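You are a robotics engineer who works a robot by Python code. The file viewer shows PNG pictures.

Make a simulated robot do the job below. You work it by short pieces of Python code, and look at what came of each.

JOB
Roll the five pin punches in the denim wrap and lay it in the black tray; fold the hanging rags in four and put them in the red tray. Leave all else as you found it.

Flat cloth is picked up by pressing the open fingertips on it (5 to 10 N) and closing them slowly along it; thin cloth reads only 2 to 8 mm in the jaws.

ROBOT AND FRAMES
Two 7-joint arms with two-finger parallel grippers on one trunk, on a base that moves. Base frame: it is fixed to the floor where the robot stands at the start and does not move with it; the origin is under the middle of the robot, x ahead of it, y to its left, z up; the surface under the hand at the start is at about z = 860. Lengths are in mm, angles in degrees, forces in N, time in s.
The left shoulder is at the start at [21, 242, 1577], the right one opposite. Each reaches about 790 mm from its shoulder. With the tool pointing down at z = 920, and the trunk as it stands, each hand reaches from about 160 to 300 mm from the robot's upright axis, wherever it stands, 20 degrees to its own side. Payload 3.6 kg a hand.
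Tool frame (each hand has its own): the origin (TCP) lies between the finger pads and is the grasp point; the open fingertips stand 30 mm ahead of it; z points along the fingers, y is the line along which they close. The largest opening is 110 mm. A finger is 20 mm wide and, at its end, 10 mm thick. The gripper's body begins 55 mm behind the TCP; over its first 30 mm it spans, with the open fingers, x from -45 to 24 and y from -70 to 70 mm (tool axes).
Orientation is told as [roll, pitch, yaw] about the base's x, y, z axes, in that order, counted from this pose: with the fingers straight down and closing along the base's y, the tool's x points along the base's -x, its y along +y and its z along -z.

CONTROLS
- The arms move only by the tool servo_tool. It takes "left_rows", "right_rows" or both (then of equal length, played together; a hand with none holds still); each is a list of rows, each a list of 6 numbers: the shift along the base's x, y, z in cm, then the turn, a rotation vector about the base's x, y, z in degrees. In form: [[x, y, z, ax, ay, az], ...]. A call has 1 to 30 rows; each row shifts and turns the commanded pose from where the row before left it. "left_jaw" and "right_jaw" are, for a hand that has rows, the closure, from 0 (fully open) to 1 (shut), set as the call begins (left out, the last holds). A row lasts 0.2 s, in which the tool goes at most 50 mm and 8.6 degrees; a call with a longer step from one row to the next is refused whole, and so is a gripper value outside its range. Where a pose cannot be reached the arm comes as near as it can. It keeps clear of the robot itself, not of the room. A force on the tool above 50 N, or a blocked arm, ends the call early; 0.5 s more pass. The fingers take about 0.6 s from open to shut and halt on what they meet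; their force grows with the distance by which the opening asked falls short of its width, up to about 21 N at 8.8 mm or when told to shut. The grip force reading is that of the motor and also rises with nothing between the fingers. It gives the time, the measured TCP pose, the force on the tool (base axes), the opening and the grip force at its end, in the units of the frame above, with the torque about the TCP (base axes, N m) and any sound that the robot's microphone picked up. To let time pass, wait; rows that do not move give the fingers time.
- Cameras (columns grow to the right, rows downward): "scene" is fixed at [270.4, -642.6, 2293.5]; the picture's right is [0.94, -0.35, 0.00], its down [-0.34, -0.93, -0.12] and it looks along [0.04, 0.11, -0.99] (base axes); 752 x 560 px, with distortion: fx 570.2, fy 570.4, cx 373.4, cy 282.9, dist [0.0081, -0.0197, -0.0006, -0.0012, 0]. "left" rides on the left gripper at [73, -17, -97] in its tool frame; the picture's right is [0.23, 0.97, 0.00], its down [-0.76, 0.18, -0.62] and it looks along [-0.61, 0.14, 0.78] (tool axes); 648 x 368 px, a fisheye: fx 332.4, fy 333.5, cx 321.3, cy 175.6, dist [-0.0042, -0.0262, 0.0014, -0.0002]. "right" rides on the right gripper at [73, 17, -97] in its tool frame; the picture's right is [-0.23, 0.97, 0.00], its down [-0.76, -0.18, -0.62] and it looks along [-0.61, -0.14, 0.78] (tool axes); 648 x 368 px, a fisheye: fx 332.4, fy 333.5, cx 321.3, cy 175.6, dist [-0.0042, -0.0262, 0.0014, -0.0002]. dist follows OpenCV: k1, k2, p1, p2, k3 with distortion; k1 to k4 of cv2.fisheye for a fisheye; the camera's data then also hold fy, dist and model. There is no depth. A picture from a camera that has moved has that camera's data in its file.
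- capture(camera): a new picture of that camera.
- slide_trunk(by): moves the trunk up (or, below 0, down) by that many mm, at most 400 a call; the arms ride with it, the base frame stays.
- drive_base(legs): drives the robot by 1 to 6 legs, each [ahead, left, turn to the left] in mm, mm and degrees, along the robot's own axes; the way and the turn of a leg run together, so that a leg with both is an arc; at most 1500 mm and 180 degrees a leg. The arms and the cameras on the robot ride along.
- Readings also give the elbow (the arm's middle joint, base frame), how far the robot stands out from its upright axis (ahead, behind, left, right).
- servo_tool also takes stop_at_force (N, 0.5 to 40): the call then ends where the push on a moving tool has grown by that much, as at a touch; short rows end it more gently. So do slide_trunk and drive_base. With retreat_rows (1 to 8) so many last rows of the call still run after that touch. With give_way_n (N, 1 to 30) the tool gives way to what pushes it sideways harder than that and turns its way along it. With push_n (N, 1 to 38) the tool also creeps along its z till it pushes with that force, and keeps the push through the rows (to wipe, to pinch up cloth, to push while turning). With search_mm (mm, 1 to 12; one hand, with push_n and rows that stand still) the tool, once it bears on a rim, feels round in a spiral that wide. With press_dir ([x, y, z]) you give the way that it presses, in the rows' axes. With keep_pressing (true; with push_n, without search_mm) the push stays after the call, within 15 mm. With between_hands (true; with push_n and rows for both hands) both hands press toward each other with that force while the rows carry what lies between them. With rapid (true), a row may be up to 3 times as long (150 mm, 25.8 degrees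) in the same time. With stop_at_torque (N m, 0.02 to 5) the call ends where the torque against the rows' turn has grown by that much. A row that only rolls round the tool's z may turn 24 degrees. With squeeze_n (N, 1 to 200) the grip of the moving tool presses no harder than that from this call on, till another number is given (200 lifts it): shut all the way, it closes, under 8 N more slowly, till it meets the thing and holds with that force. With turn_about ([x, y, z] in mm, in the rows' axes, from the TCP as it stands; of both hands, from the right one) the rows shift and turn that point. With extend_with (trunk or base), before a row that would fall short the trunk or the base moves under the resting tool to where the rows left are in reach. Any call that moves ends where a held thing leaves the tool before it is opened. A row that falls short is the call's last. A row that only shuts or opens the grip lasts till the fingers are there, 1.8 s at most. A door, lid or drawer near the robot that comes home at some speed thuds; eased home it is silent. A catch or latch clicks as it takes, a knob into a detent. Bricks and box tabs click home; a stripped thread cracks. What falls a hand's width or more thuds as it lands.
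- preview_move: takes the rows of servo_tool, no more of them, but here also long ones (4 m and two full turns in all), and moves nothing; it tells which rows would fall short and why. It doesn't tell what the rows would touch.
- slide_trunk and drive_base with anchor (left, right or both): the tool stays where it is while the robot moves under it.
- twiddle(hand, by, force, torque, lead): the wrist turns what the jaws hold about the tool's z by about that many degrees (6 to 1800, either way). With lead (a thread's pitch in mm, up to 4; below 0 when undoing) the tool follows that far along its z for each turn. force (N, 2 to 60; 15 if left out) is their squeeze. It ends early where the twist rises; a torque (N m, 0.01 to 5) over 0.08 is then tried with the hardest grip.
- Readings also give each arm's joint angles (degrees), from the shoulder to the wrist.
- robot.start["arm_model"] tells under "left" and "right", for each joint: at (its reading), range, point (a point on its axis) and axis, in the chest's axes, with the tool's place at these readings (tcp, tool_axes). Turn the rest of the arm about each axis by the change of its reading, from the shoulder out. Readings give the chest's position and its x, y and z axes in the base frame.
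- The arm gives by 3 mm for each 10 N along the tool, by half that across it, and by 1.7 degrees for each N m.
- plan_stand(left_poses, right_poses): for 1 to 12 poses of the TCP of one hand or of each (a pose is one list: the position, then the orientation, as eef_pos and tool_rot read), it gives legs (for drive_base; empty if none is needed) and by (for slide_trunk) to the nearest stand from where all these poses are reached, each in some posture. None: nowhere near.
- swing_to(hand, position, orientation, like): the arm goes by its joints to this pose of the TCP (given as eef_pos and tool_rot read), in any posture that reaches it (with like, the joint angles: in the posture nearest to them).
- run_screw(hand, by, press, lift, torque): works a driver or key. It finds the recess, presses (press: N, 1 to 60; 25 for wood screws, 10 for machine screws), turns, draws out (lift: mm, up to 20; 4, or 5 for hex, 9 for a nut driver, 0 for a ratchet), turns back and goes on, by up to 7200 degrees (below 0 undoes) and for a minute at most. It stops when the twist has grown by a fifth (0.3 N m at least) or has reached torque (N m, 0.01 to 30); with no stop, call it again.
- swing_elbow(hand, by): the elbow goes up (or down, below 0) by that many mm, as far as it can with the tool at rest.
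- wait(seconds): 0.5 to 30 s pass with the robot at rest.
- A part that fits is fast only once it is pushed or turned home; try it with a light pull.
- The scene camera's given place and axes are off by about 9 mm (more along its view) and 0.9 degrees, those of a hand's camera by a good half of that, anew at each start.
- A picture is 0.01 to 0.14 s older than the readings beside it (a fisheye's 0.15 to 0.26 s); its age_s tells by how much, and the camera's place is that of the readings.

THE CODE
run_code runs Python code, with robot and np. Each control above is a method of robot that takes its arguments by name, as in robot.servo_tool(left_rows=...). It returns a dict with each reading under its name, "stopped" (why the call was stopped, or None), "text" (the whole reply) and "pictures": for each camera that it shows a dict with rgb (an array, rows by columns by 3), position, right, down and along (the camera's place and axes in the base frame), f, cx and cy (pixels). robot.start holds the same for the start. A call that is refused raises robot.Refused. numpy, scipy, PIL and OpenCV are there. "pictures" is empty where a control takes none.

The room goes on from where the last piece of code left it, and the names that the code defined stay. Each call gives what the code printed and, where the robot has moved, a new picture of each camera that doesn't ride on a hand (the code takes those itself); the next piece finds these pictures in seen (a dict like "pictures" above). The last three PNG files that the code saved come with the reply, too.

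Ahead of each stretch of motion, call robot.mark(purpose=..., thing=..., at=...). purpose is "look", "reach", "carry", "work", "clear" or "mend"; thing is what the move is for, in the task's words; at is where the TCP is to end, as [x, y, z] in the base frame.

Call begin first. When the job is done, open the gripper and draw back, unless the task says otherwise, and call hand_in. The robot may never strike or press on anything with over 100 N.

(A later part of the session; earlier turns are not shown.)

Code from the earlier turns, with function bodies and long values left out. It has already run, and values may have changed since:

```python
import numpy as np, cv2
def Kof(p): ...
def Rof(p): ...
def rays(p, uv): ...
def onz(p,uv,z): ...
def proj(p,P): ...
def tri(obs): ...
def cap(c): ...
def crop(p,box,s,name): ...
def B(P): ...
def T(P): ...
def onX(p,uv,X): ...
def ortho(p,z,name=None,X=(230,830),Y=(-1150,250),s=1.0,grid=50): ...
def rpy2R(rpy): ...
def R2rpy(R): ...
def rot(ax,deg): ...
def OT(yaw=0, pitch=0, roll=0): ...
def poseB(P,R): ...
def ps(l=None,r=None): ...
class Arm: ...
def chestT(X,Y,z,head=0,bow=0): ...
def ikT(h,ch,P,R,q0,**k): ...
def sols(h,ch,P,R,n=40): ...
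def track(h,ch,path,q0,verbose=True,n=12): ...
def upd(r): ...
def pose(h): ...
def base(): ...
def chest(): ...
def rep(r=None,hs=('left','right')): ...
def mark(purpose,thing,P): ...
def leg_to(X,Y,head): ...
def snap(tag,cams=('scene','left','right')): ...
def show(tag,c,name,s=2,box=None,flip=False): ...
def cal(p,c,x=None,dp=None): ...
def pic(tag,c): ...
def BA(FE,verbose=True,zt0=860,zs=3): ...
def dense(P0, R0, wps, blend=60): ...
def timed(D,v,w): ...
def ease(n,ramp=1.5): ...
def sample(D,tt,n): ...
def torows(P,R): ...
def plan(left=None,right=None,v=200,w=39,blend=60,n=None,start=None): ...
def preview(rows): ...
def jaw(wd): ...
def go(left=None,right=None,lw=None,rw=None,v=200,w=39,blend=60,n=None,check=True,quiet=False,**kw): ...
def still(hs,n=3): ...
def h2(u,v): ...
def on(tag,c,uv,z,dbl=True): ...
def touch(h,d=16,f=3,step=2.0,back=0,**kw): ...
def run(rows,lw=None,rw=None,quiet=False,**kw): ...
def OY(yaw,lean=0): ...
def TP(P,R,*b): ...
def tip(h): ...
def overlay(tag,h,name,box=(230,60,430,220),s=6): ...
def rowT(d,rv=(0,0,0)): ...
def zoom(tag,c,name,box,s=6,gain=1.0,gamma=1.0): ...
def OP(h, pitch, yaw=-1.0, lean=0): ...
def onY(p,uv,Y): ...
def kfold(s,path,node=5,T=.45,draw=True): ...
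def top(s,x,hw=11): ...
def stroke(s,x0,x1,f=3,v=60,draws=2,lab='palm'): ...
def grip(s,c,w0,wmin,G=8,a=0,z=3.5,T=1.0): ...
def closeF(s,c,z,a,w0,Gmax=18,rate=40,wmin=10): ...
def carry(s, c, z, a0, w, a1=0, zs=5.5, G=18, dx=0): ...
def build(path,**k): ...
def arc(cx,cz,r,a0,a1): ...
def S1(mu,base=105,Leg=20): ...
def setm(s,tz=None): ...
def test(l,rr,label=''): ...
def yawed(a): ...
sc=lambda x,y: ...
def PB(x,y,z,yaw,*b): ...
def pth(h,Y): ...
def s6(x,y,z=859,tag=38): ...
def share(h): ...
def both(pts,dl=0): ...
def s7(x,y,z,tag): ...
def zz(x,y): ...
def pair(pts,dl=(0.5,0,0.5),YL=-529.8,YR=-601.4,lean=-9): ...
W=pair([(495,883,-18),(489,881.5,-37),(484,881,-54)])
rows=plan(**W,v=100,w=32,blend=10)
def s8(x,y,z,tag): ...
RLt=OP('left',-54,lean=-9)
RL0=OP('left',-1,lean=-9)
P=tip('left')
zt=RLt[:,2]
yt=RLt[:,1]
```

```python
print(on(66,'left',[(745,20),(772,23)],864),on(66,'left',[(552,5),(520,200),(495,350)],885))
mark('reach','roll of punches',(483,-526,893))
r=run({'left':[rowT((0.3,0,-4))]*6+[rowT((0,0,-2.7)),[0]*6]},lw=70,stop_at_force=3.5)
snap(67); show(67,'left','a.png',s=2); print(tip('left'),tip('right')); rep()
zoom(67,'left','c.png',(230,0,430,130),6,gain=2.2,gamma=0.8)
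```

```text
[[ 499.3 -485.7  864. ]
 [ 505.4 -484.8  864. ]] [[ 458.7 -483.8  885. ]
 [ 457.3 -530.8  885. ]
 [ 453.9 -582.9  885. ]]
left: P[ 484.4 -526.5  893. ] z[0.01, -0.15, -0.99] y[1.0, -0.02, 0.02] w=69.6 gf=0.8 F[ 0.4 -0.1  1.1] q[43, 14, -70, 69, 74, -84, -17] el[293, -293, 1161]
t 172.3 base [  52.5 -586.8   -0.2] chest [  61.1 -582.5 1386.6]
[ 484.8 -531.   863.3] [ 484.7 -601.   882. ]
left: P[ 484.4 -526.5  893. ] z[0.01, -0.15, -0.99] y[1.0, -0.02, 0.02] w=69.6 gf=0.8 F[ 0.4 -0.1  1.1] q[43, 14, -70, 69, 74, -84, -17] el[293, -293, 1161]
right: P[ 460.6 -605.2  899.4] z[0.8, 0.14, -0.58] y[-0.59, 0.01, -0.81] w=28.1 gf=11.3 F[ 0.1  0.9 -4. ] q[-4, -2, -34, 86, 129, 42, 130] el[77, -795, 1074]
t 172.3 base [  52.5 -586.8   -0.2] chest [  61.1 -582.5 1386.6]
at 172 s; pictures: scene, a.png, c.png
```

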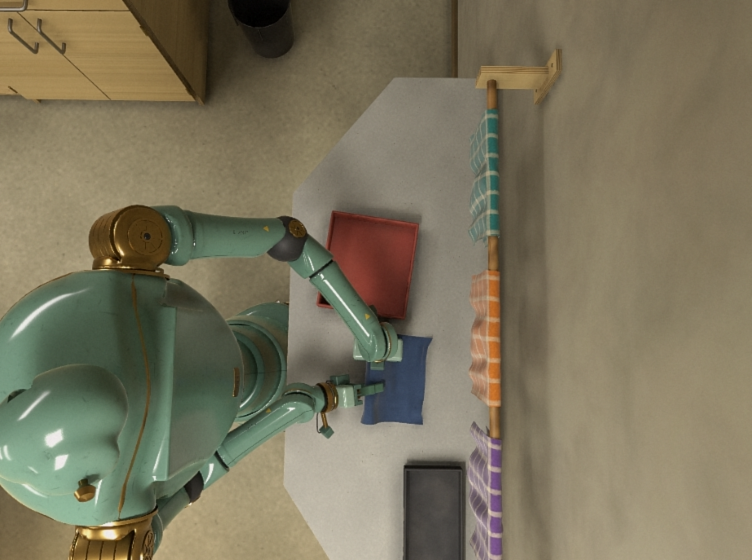

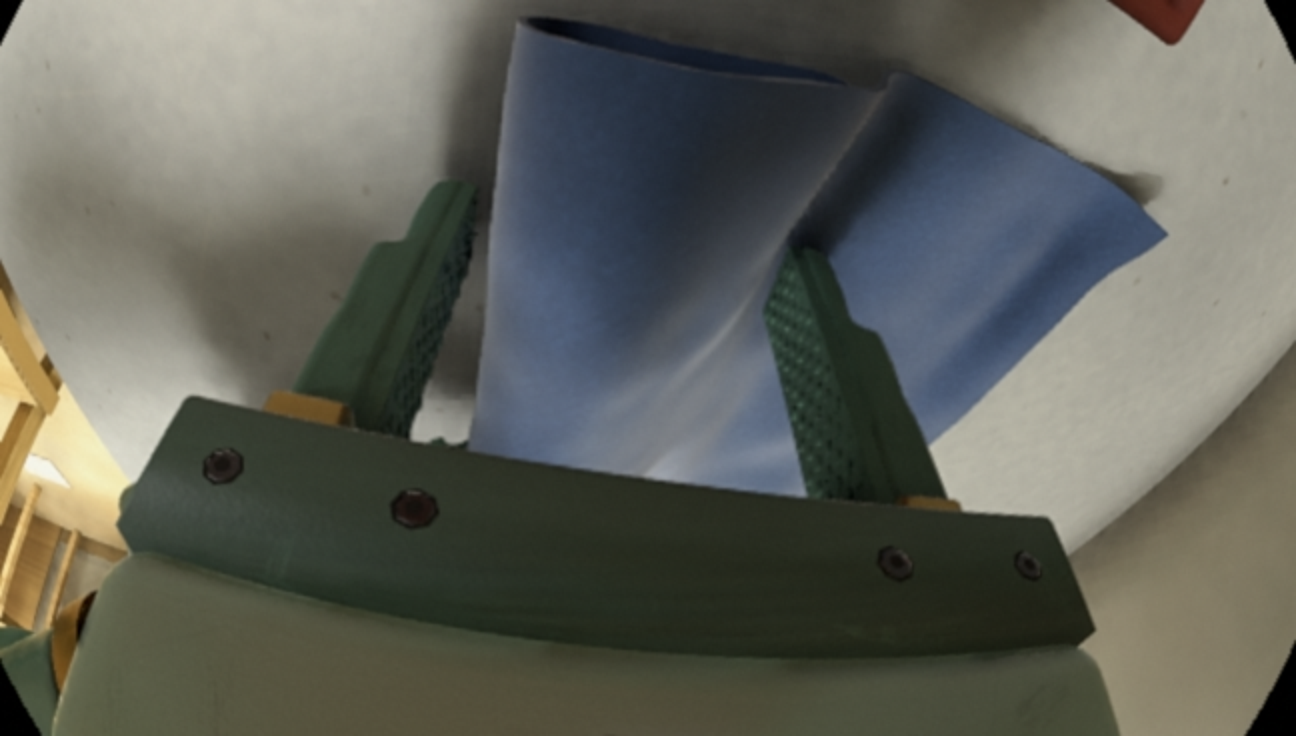

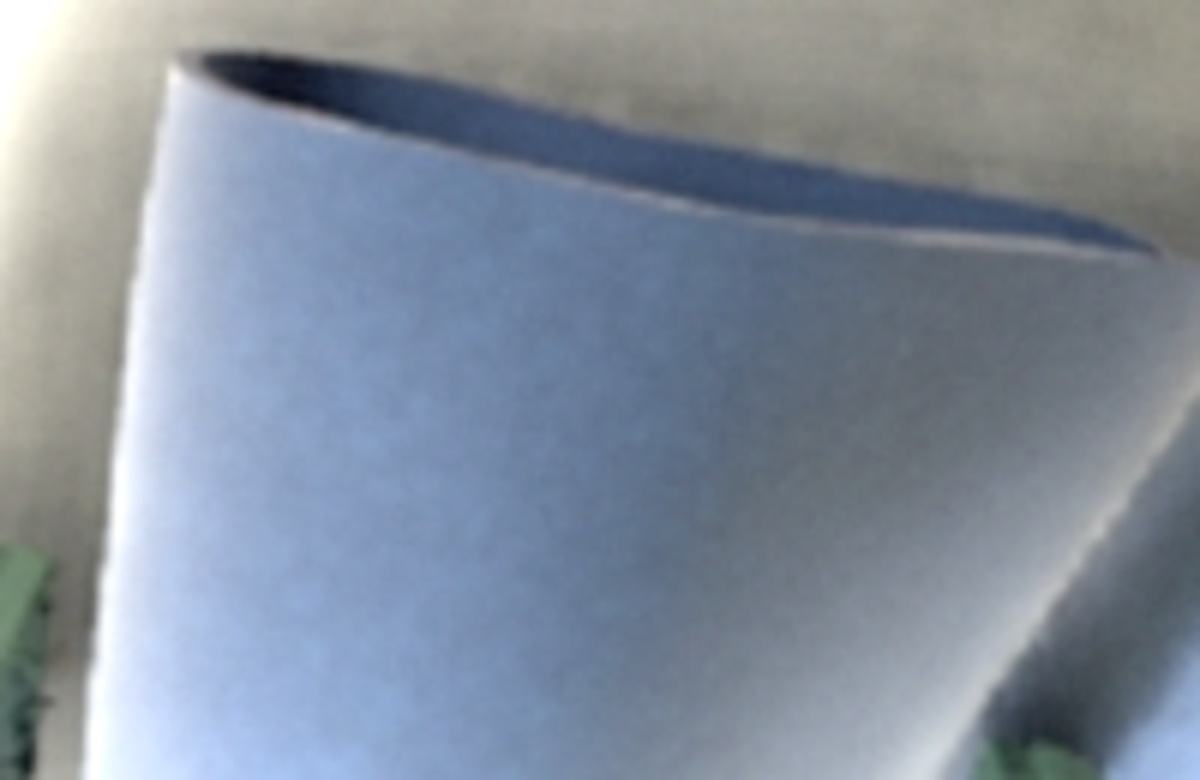

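```python
mark('work','roll the denim wrap',(462,-605,902))
r=run({'left':[rowT((-0.5,0,0)),rowT((-0.5,0,0))]},lw=60)
RRt=pose('right')[1]; up=-RRt[:,1]
prev=28
for w_ in (31,34.5,39):
    r=run({'right':[rowT(up*(w_-prev)/4)]*2},rw=w_); prev=w_
snap(68); show(68,'left','a.png',s=2); show(68,'right','b.png',s=2); print(tip('left'),tip('right')); rep()
zoom(68,'scene','c.png',(330,320,450,430),8,gain=1.7)
```

```text
left: P[ 483.9 -526.5  892.7] z[0.01, -0.15, -0.99] y[1.0, -0.02, 0.02] w=59.7 gf=0.8 F[1.  0.2 0.6] q[43, 14, -70, 69, 74, -84, -17] el[292, -293, 1161]
t 173.1 base [  52.5 -586.8   -0.2] chest [  61.1 -582.5 1386.6]
right: P[ 461.5 -605.7  901.4] z[0.8, 0.15, -0.58] y[-0.59, 0.02, -0.81] w=31.0 gf=0.6 F[-0.1  0.1 -1.1] q[-3, -2, -34, 86, 130, 42, 130] el[77, -796, 1074]
t 174.0 base [  52.5 -586.8   -0.2] chest [  60.9 -582.6 1386.6]
right: P[ 462.8 -606.   903.6] z[0.8, 0.15, -0.58] y[-0.59, 0.01, -0.81] w=34.3 gf=1.2 F[-0.1 -0.  -1.2] q[-3, -2, -34, 87, 130, 43, 129] el[79, -797, 1074]
t 175.2 base [  52.5 -586.8   -0.2] chest [  61.  -582.5 1386.6]
right: P[ 464.  -605.8  905.3] z[0.8, 0.15, -0.58] y[-0.59, 0.01, -0.81] w=39.6 gf=0.3 F[-0.3  0.3 -0.9] q[-3, -2, -34, 87, 131, 43, 129] el[80, -797, 1074]
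t 175.8 base [  52.5 -586.8   -0.2] chest [  61.  -582.5 1386.6]
[ 484.3 -531.   862.9] [ 488.1 -601.5  887.9]
left: P[ 483.9 -526.5  892.6] z[0.01, -0.15, -0.99] y[1.0, -0.02, 0.02] w=60.1 gf=0.7 F[1.1 0.3 0. ] q[43, 14, -70, 69, 74, -84, -17] el[293, -294, 1161]
right: P[ 464.  -605.8  905.3] z[0.8, 0.15, -0.58] y[-0.59, 0.01, -0.81] w=39.6 gf=0.3 F[-0.3  0.3 -0.9] q[-3, -2, -34, 87, 131, 43, 129] el[80, -797, 1074]
t 175.8 base [  52.5 -586.8   -0.2] chest [  61.  -582.5 1386.6]
at 176 s; pictures: scene, a.png, b.png, c.png
```

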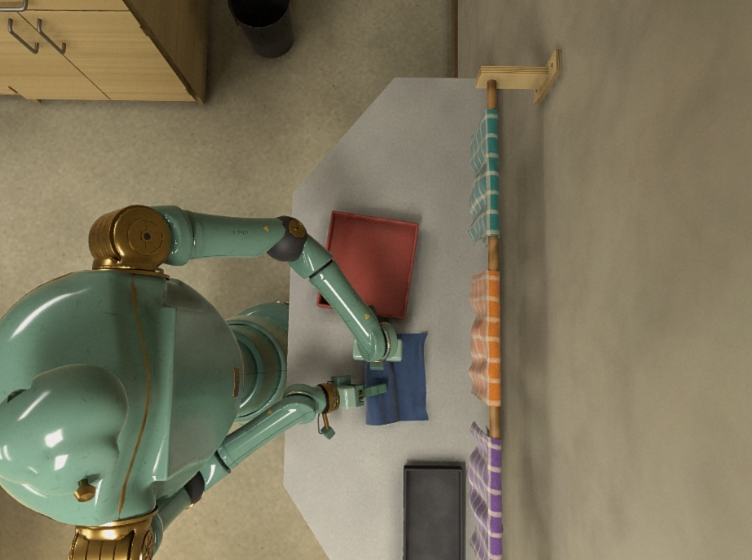

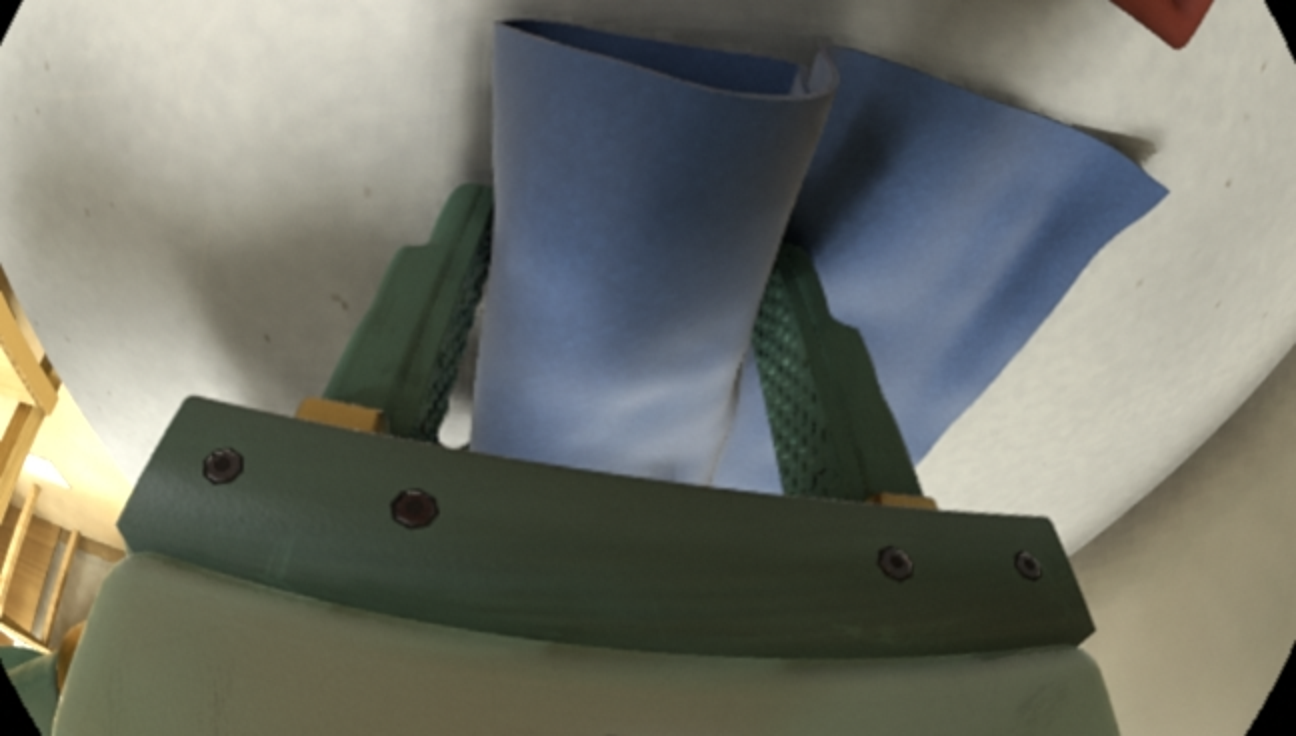

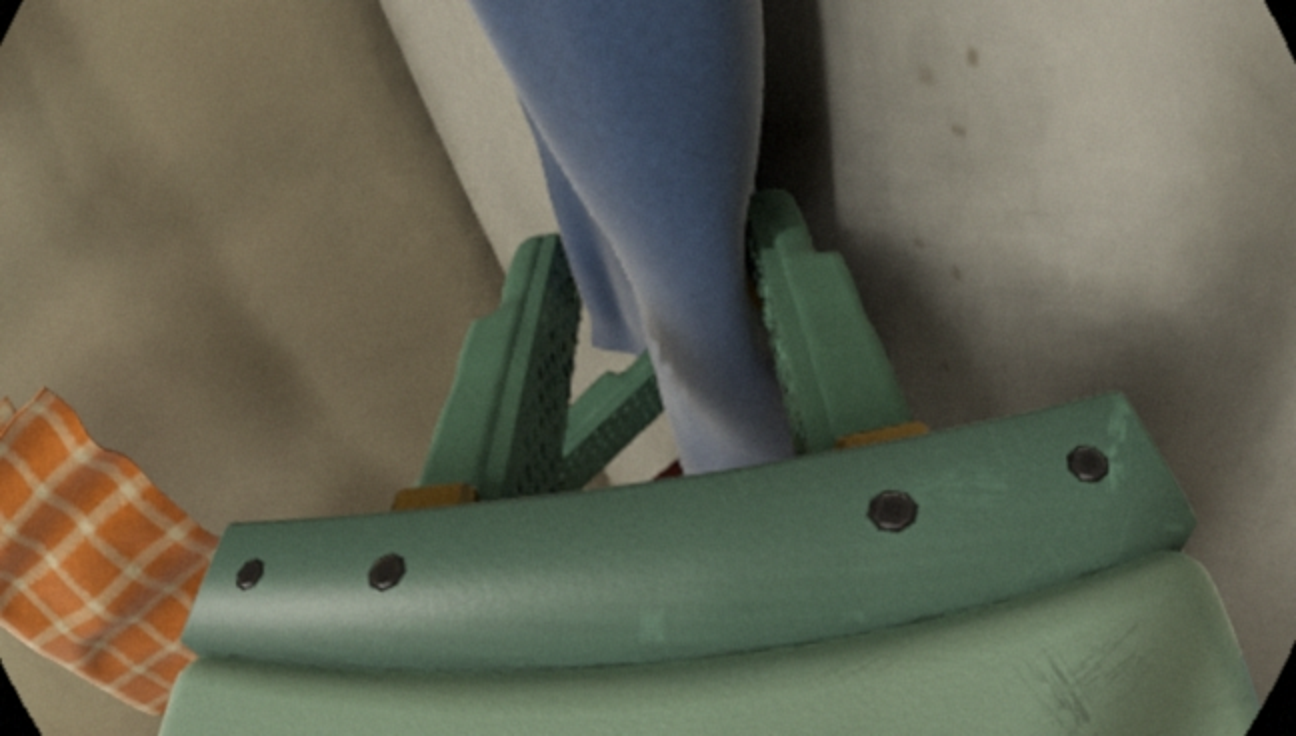

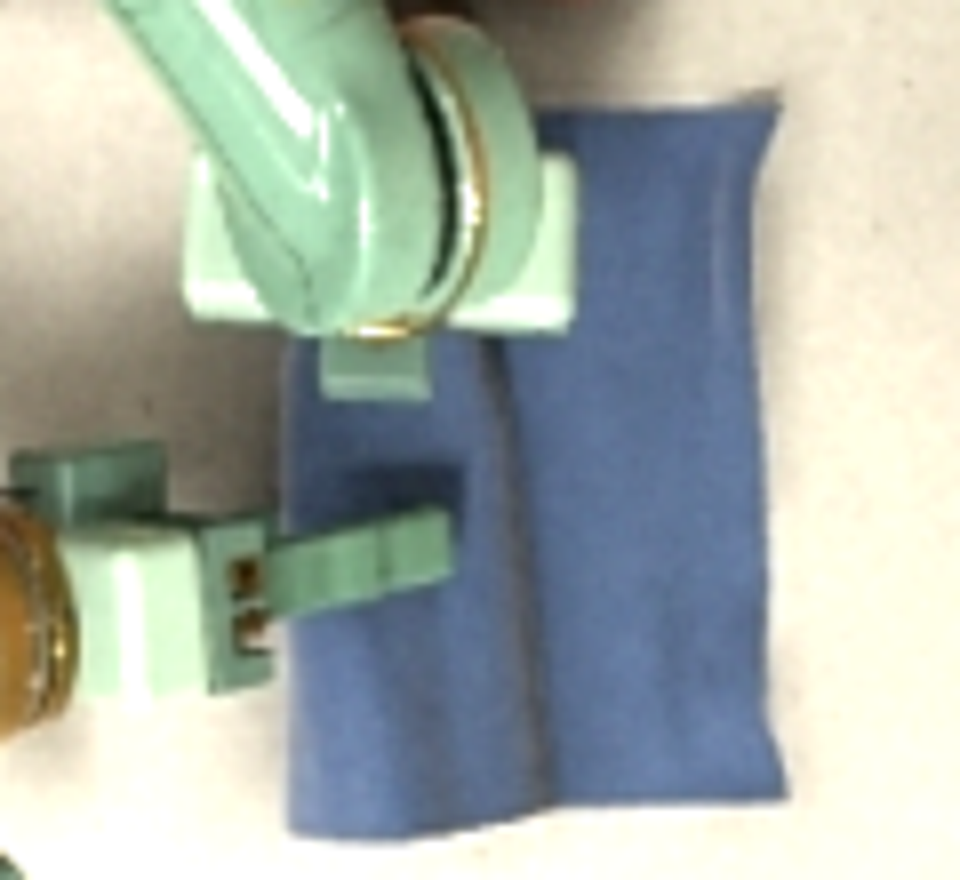

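```python
print(s8(525,560,862,68),s8(548,790,862,68),s8(285,560,885,68))
P=tip('right')
mark('reach','roll of punches',(486,-668,935))
r=go(right=[TP(P+(-16,0,1),RRt),TP(P+(-36,-3,14),OP('right',-50,lean=-9)),TP((462,-635,925),OP('right',-25,lean=-14)),TP((488,-660,906),OP('right',-3,lean=-20))],v=90,blend=20)
snap(69); show(69,'left','a.png',s=2); show(69,'right','b.png',s=2); print(tip('left'),tip('right'))
zoom(69,'scene','c.png',(330,320,450,430),8,gain=1.7)
```

```text
[ 526.5 -610.9  862. ] [ 534.2 -680.4  862. ] [ 452.9 -610.1  885. ]
right: P[ 486.1 -670.3  934.7] z[0.06, 0.34, -0.94] y[-1.0, 0.02, -0.05] w=39.3 gf=0.1 F[-0.3 -0.   0. ] q[18, -3, -13, 83, 164, 111, 70] el[194, -803, 1095]
t 178.2 base [  52.5 -586.8   -0.2] chest [  60.8 -582.5 1386.8]
[ 484.1 -530.9  862.9] [ 487.8 -660.   906.6]
at 178 s; pictures: scene, a.png, b.png, c.png
```

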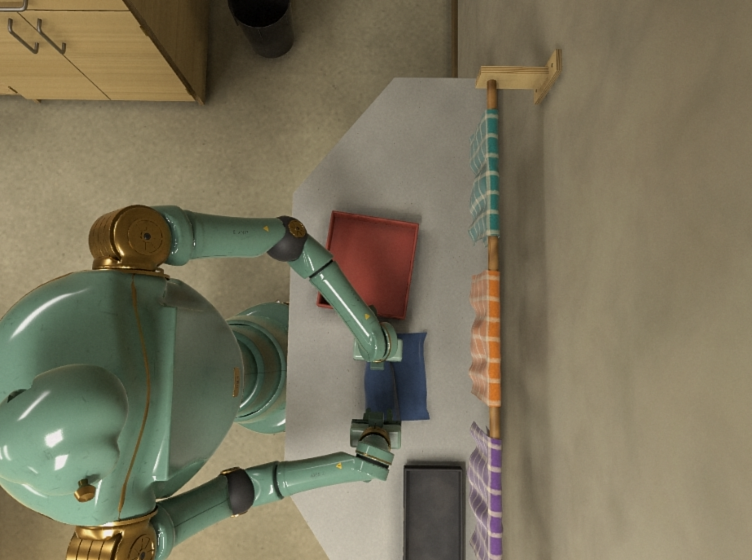

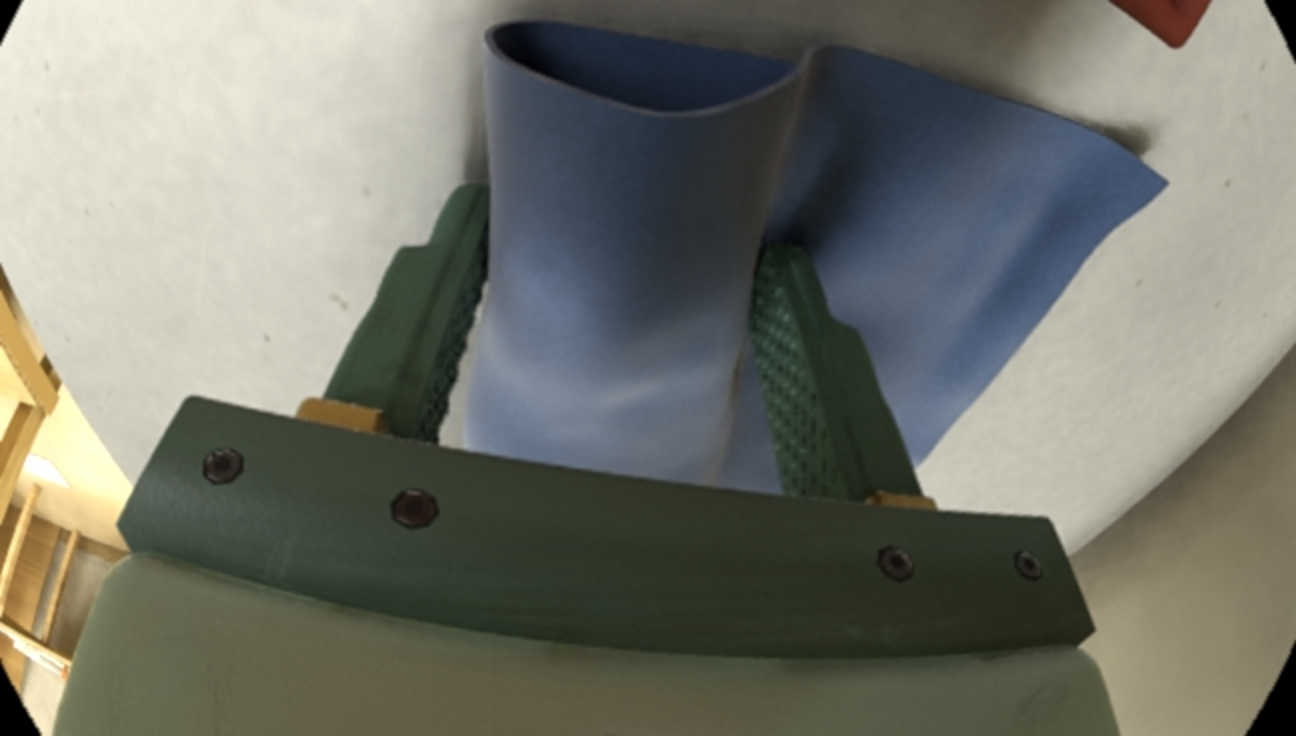

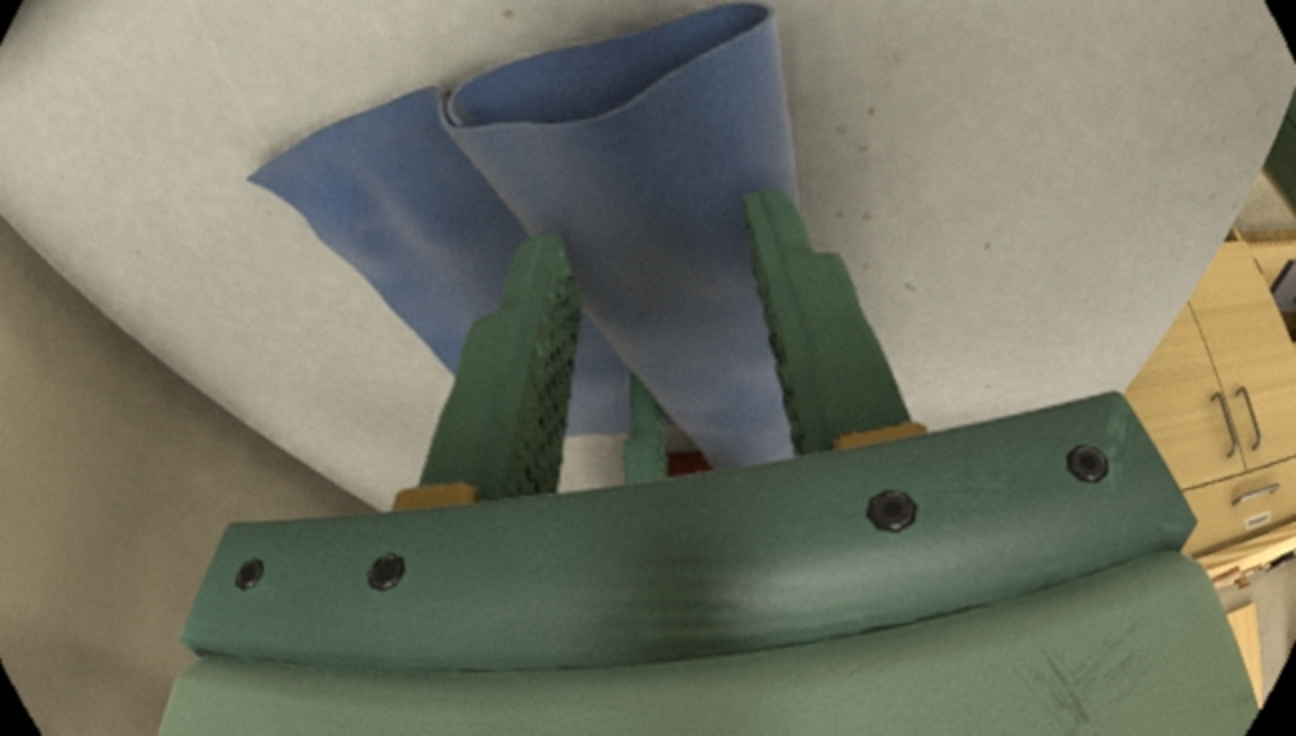

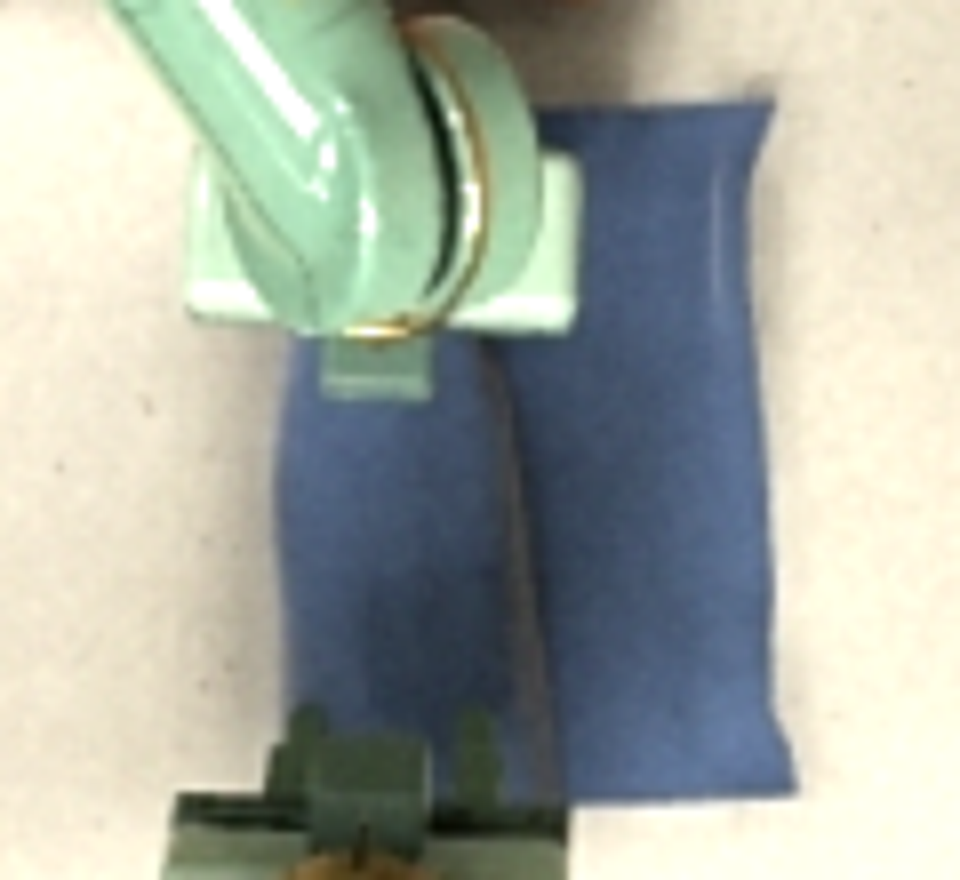

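```python
zoom(69,'right','a.png',(200,0,400,100),6.5,gain=2.0,gamma=0.75)
zoom(69,'left','b.png',(230,0,430,90),6.5,gain=2.2,gamma=0.75)
print(T(np.array(pic(69,'right')['position'])))
for Y in (-686,-690):
    print(Y,[np.round(onY(pic(69,'right'),[h2(*p)],Y),0).ravel()[[0,2]].tolist() for p in [(440,88),(447,122),(460,128),(560,123),(620,105),(700,55),(772,12),(735,5),(600,43),(470,80),(452,100)]])
print(on(69,'right',[(440,88),(600,43),(735,5),(470,80),(248,180)],859.5))
```

```text
[ 467.4 -772.8  999.6]
-686 [[540.0, 857.0], [534.0, 873.0], [530.0, 877.0], [504.0, 885.0], [490.0, 883.0], [472.0, 870.0], [453.0, 855.0], [461.0, 849.0], [496.0, 855.0], [531.0, 857.0], [535.0, 864.0]]
-690 [[536.0, 863.0], [531.0, 879.0], [527.0, 883.0], [502.0, 890.0], [489.0, 889.0], [471.0, 876.0], [453.0, 862.0], [461.0, 856.0], [494.0, 862.0], [528.0, 864.0], [531.0, 870.0]]
[[ 538.2 -687.8  859.5]
 [ 494.8 -688.5  859.5]
 [ 461.4 -691.9  859.5]
 [ 529.6 -687.5  859.5]
 [ 613.5 -680.   859.5]]
at 178 s; pictures: a.png, b.png
```

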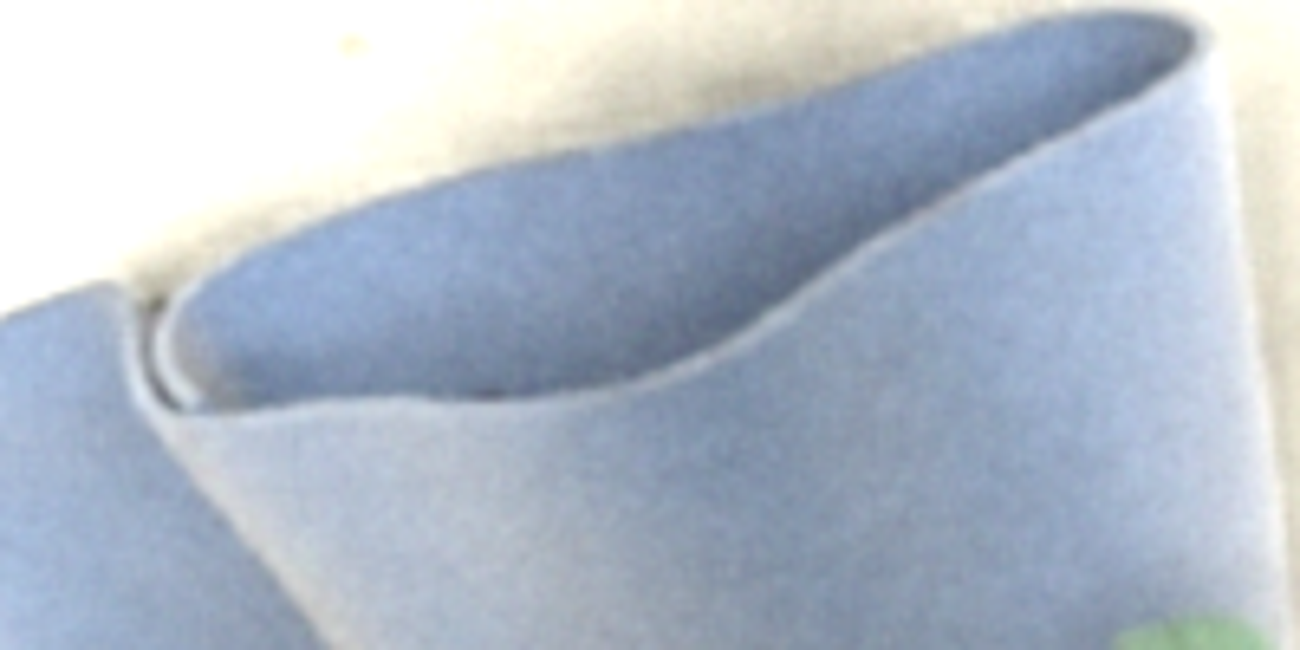

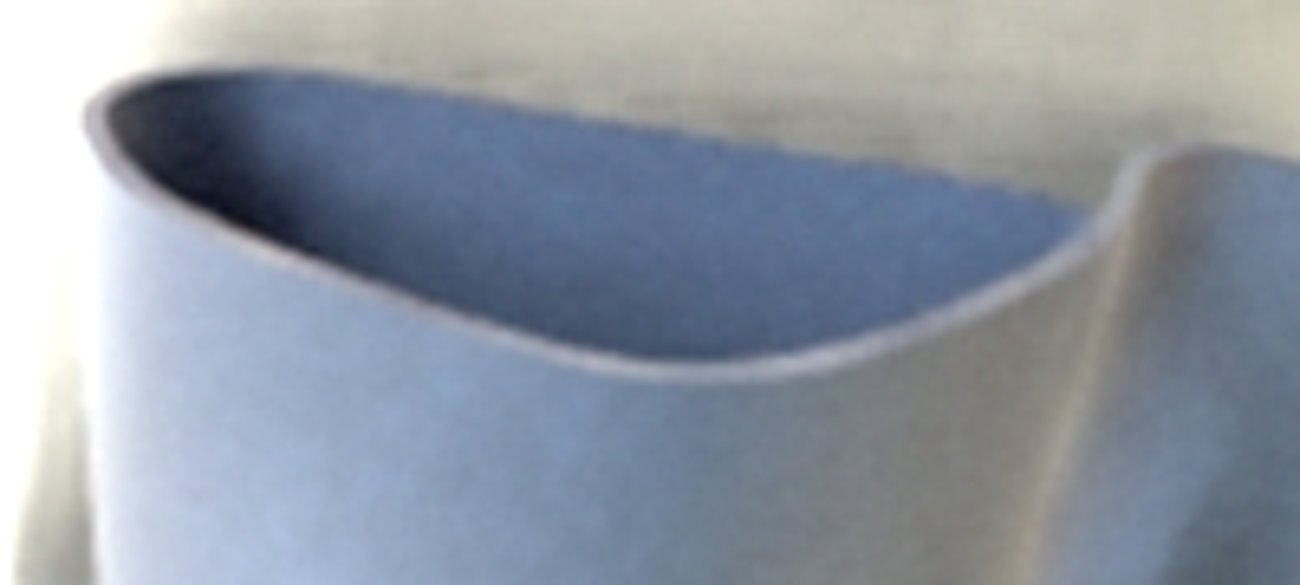

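```python
RR0=OP('right',-1,lean=-9)
mark('mend','roll: gather the punches and snug the first turn',(486,-606,893))
r=go(right=[TP((487,-615,905),RR0),TP((487,-602,892),RR0),TP((487,-602,872),RR0)],v=90,rw=88,blend=15,quiet=True)
r=run({'right':[rowT((0,0,-3))]*3+[[0]*6]},stop_at_force=3.5)
# front fingers push back and a little up (the front wall rolls up), rear fingers still clear
r=run({'left':[rowT((-1.2,0,1.2))]*3+[[0]*6],'right':[rowT((-4.5,0,2.2))]*4})
snap(70); show(70,'left','a.png',s=2); show(70,'right','b.png',s=2); print(tip('left'),tip('right'))
zoom(70,'scene','c.png',(330,320,450,430),8,gain=1.7)
```

```text
right: P[ 486.7 -606.3  892.3] z[0.02, 0.15, -0.99] y[-1.0, 0.02, -0.02] w=88.1 gf=0.1 F[0.  0.  0.2] q[24, -9, -25, 64, 157, 101, 85] el[224, -762, 1114]
t 181.0 base [  52.5 -586.8   -0.2] chest [  61.1 -582.7 1386.1]
left: P[ 480.  -526.1  896.5] z[0.01, -0.15, -0.99] y[1.0, -0.02, 0.01] w=59.7 gf=0.2 F[-0.3  0.1 -0.2] q[43, 14, -70, 71, 74, -85, -16] el[291, -289, 1161]
right: P[ 468.4 -606.2  901.4] z[0.02, 0.15, -0.99] y[-1.0, 0.02, -0.02] w=88.1 gf=0.3 F[0.7 0.2 0.2] q[21, -8, -27, 72, 155, 106, 85] el[207, -769, 1105]
t 182.4 base [  52.5 -586.8   -0.2] chest [  61.2 -582.5 1386.2]
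[ 480.3 -530.7  866.8] [ 469.  -601.7  871.7]
at 182 s; pictures: scene, a.png, b.png, c.png
```

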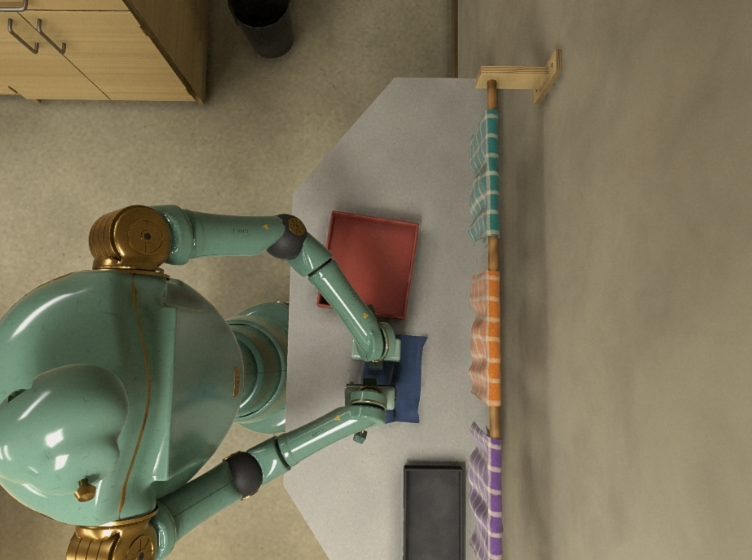

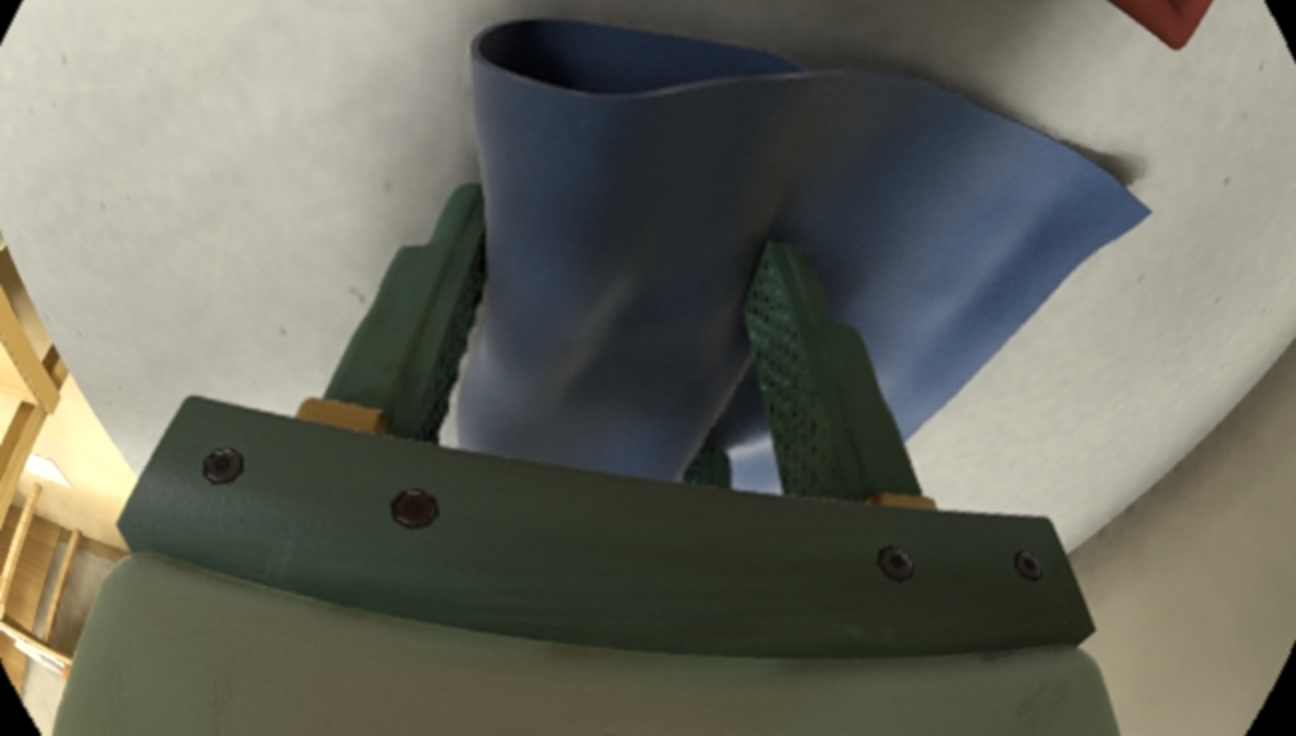

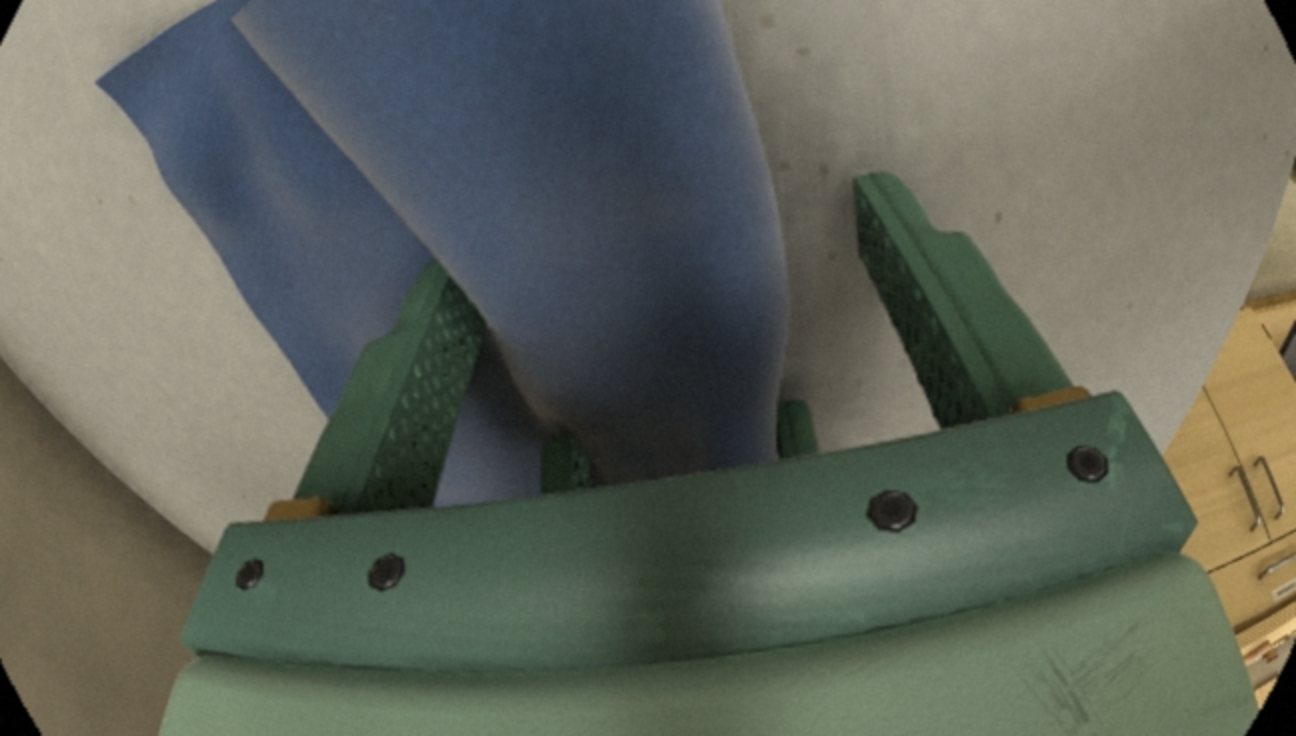

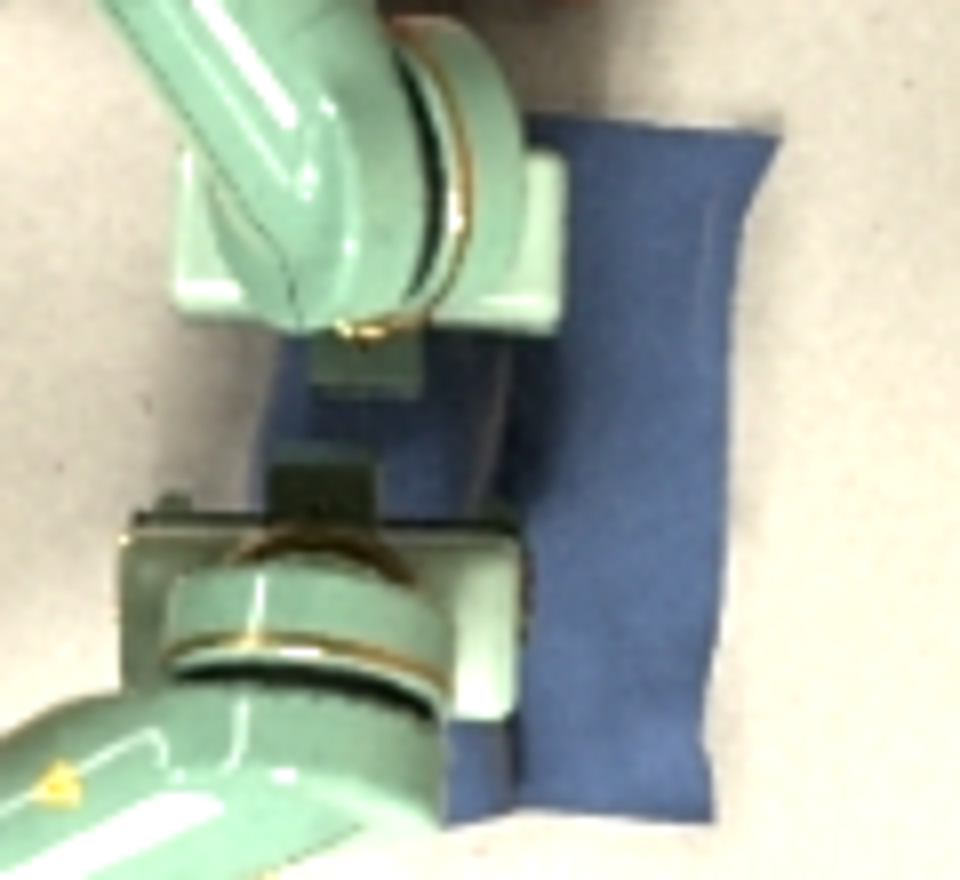

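```python
mark('mend','roll: gather the punches and snug the first turn',(490,-566,894))
r=run({'right':[rowT((4,0,-2)),rowT((4,0,-2))]},rw=72,quiet=True)
r=run({'left':[rowT((1,0,-1)),rowT((1,0,-1))],'right':[rowT((3,0,-1.5)),rowT((3,0,-1.5))]},lw=56,rw=60)
r=run({'left':[rowT((1.5,0,-0.5)),rowT((1.5,0,-0.5))],'right':[rowT((2,0,-0.5)),rowT((2,0,-0.5))]},lw=50,rw=52)
r=run({'left':[rowT((2,0,0)),rowT((2,0,0))],'right':[rowT((2.2,0,0)),rowT((2.2,0,0))]},lw=42,rw=43)
snap(71); show(71,'left','a.png',s=2); show(71,'right','b.png',s=2); print(tip('left'),tip('right'))
zoom(71,'left','c.png',(230,0,430,90),6.5,gain=2.2,gamma=0.75)
```

```text
left: P[ 481.4 -526.   895.4] z[0.01, -0.15, -0.99] y[1.0, -0.02, 0.02] w=56.4 gf=1.5 F[-0.2  0.2  0.8] q[43, 14, -70, 70, 74, -85, -16] el[292, -291, 1161]
right: P[ 482.4 -606.2  894.7] z[0.02, 0.15, -0.99] y[-1.0, 0.01, -0.02] w=60.1 gf=1.8 F[-1.9 -0.1  1.5] q[24, -9, -25, 66, 156, 103, 85] el[220, -762, 1112]
t 184.0 base [  52.5 -586.8   -0.2] chest [  60.5 -582.6 1386.2]
NOTE ['stopped in row 2 (right hand): the held thing left the tool; the commanded pose is now the measured one']
STOPPED: stopped in row 2 (right hand): the held thing left the tool; the commanded pose is now the measured one
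left: P[ 485.3 -526.5  893.5] z[0.01, -0.15, -0.99] y[1.0, -0.02, 0.02] w=51.8 gf=5.2 F[ 0.4 -0.   1. ] q[43, 14, -70, 69, 74, -84, -17] el[293, -294, 1161]
right: P[ 485.8 -606.2  894. ] z[0.02, 0.15, -0.99] y[-1.0, 0.01, -0.02] w=51.2 gf=18.1 F[-1.7 -0.3  1.5] q[24, -10, -24, 65, 156, 102, 84] el[223, -760, 1114]
t 185.5 base [  52.5 -586.8   -0.2] chest [  60.6 -582.7 1386.2]
left: P[ 489.  -526.9  895.2] z[0.02, -0.15, -0.99] y[1.0, -0.01, 0.02] w=50.5 gf=18.6 F[0.5 1.  3.5] q[44, 13, -70, 68, 74, -84, -17] el[294, -295, 1162]
right: P[ 489.1 -605.6  895.5] z[0.02, 0.15, -0.99] y[-1.0, 0.01, -0.02] w=51.2 gf=18.4 F[-3.9 -0.5  3.9] q[25, -10, -24, 64, 157, 102, 84] el[226, -758, 1116]
t 186.2 base [  52.5 -586.8   -0.2] chest [  60.  -582.6 1386.2]
[ 489.5 -531.5  865.6] [ 489.7 -601.1  865.8]
at 186 s; pictures: scene, a.png, b.png, c.png
```

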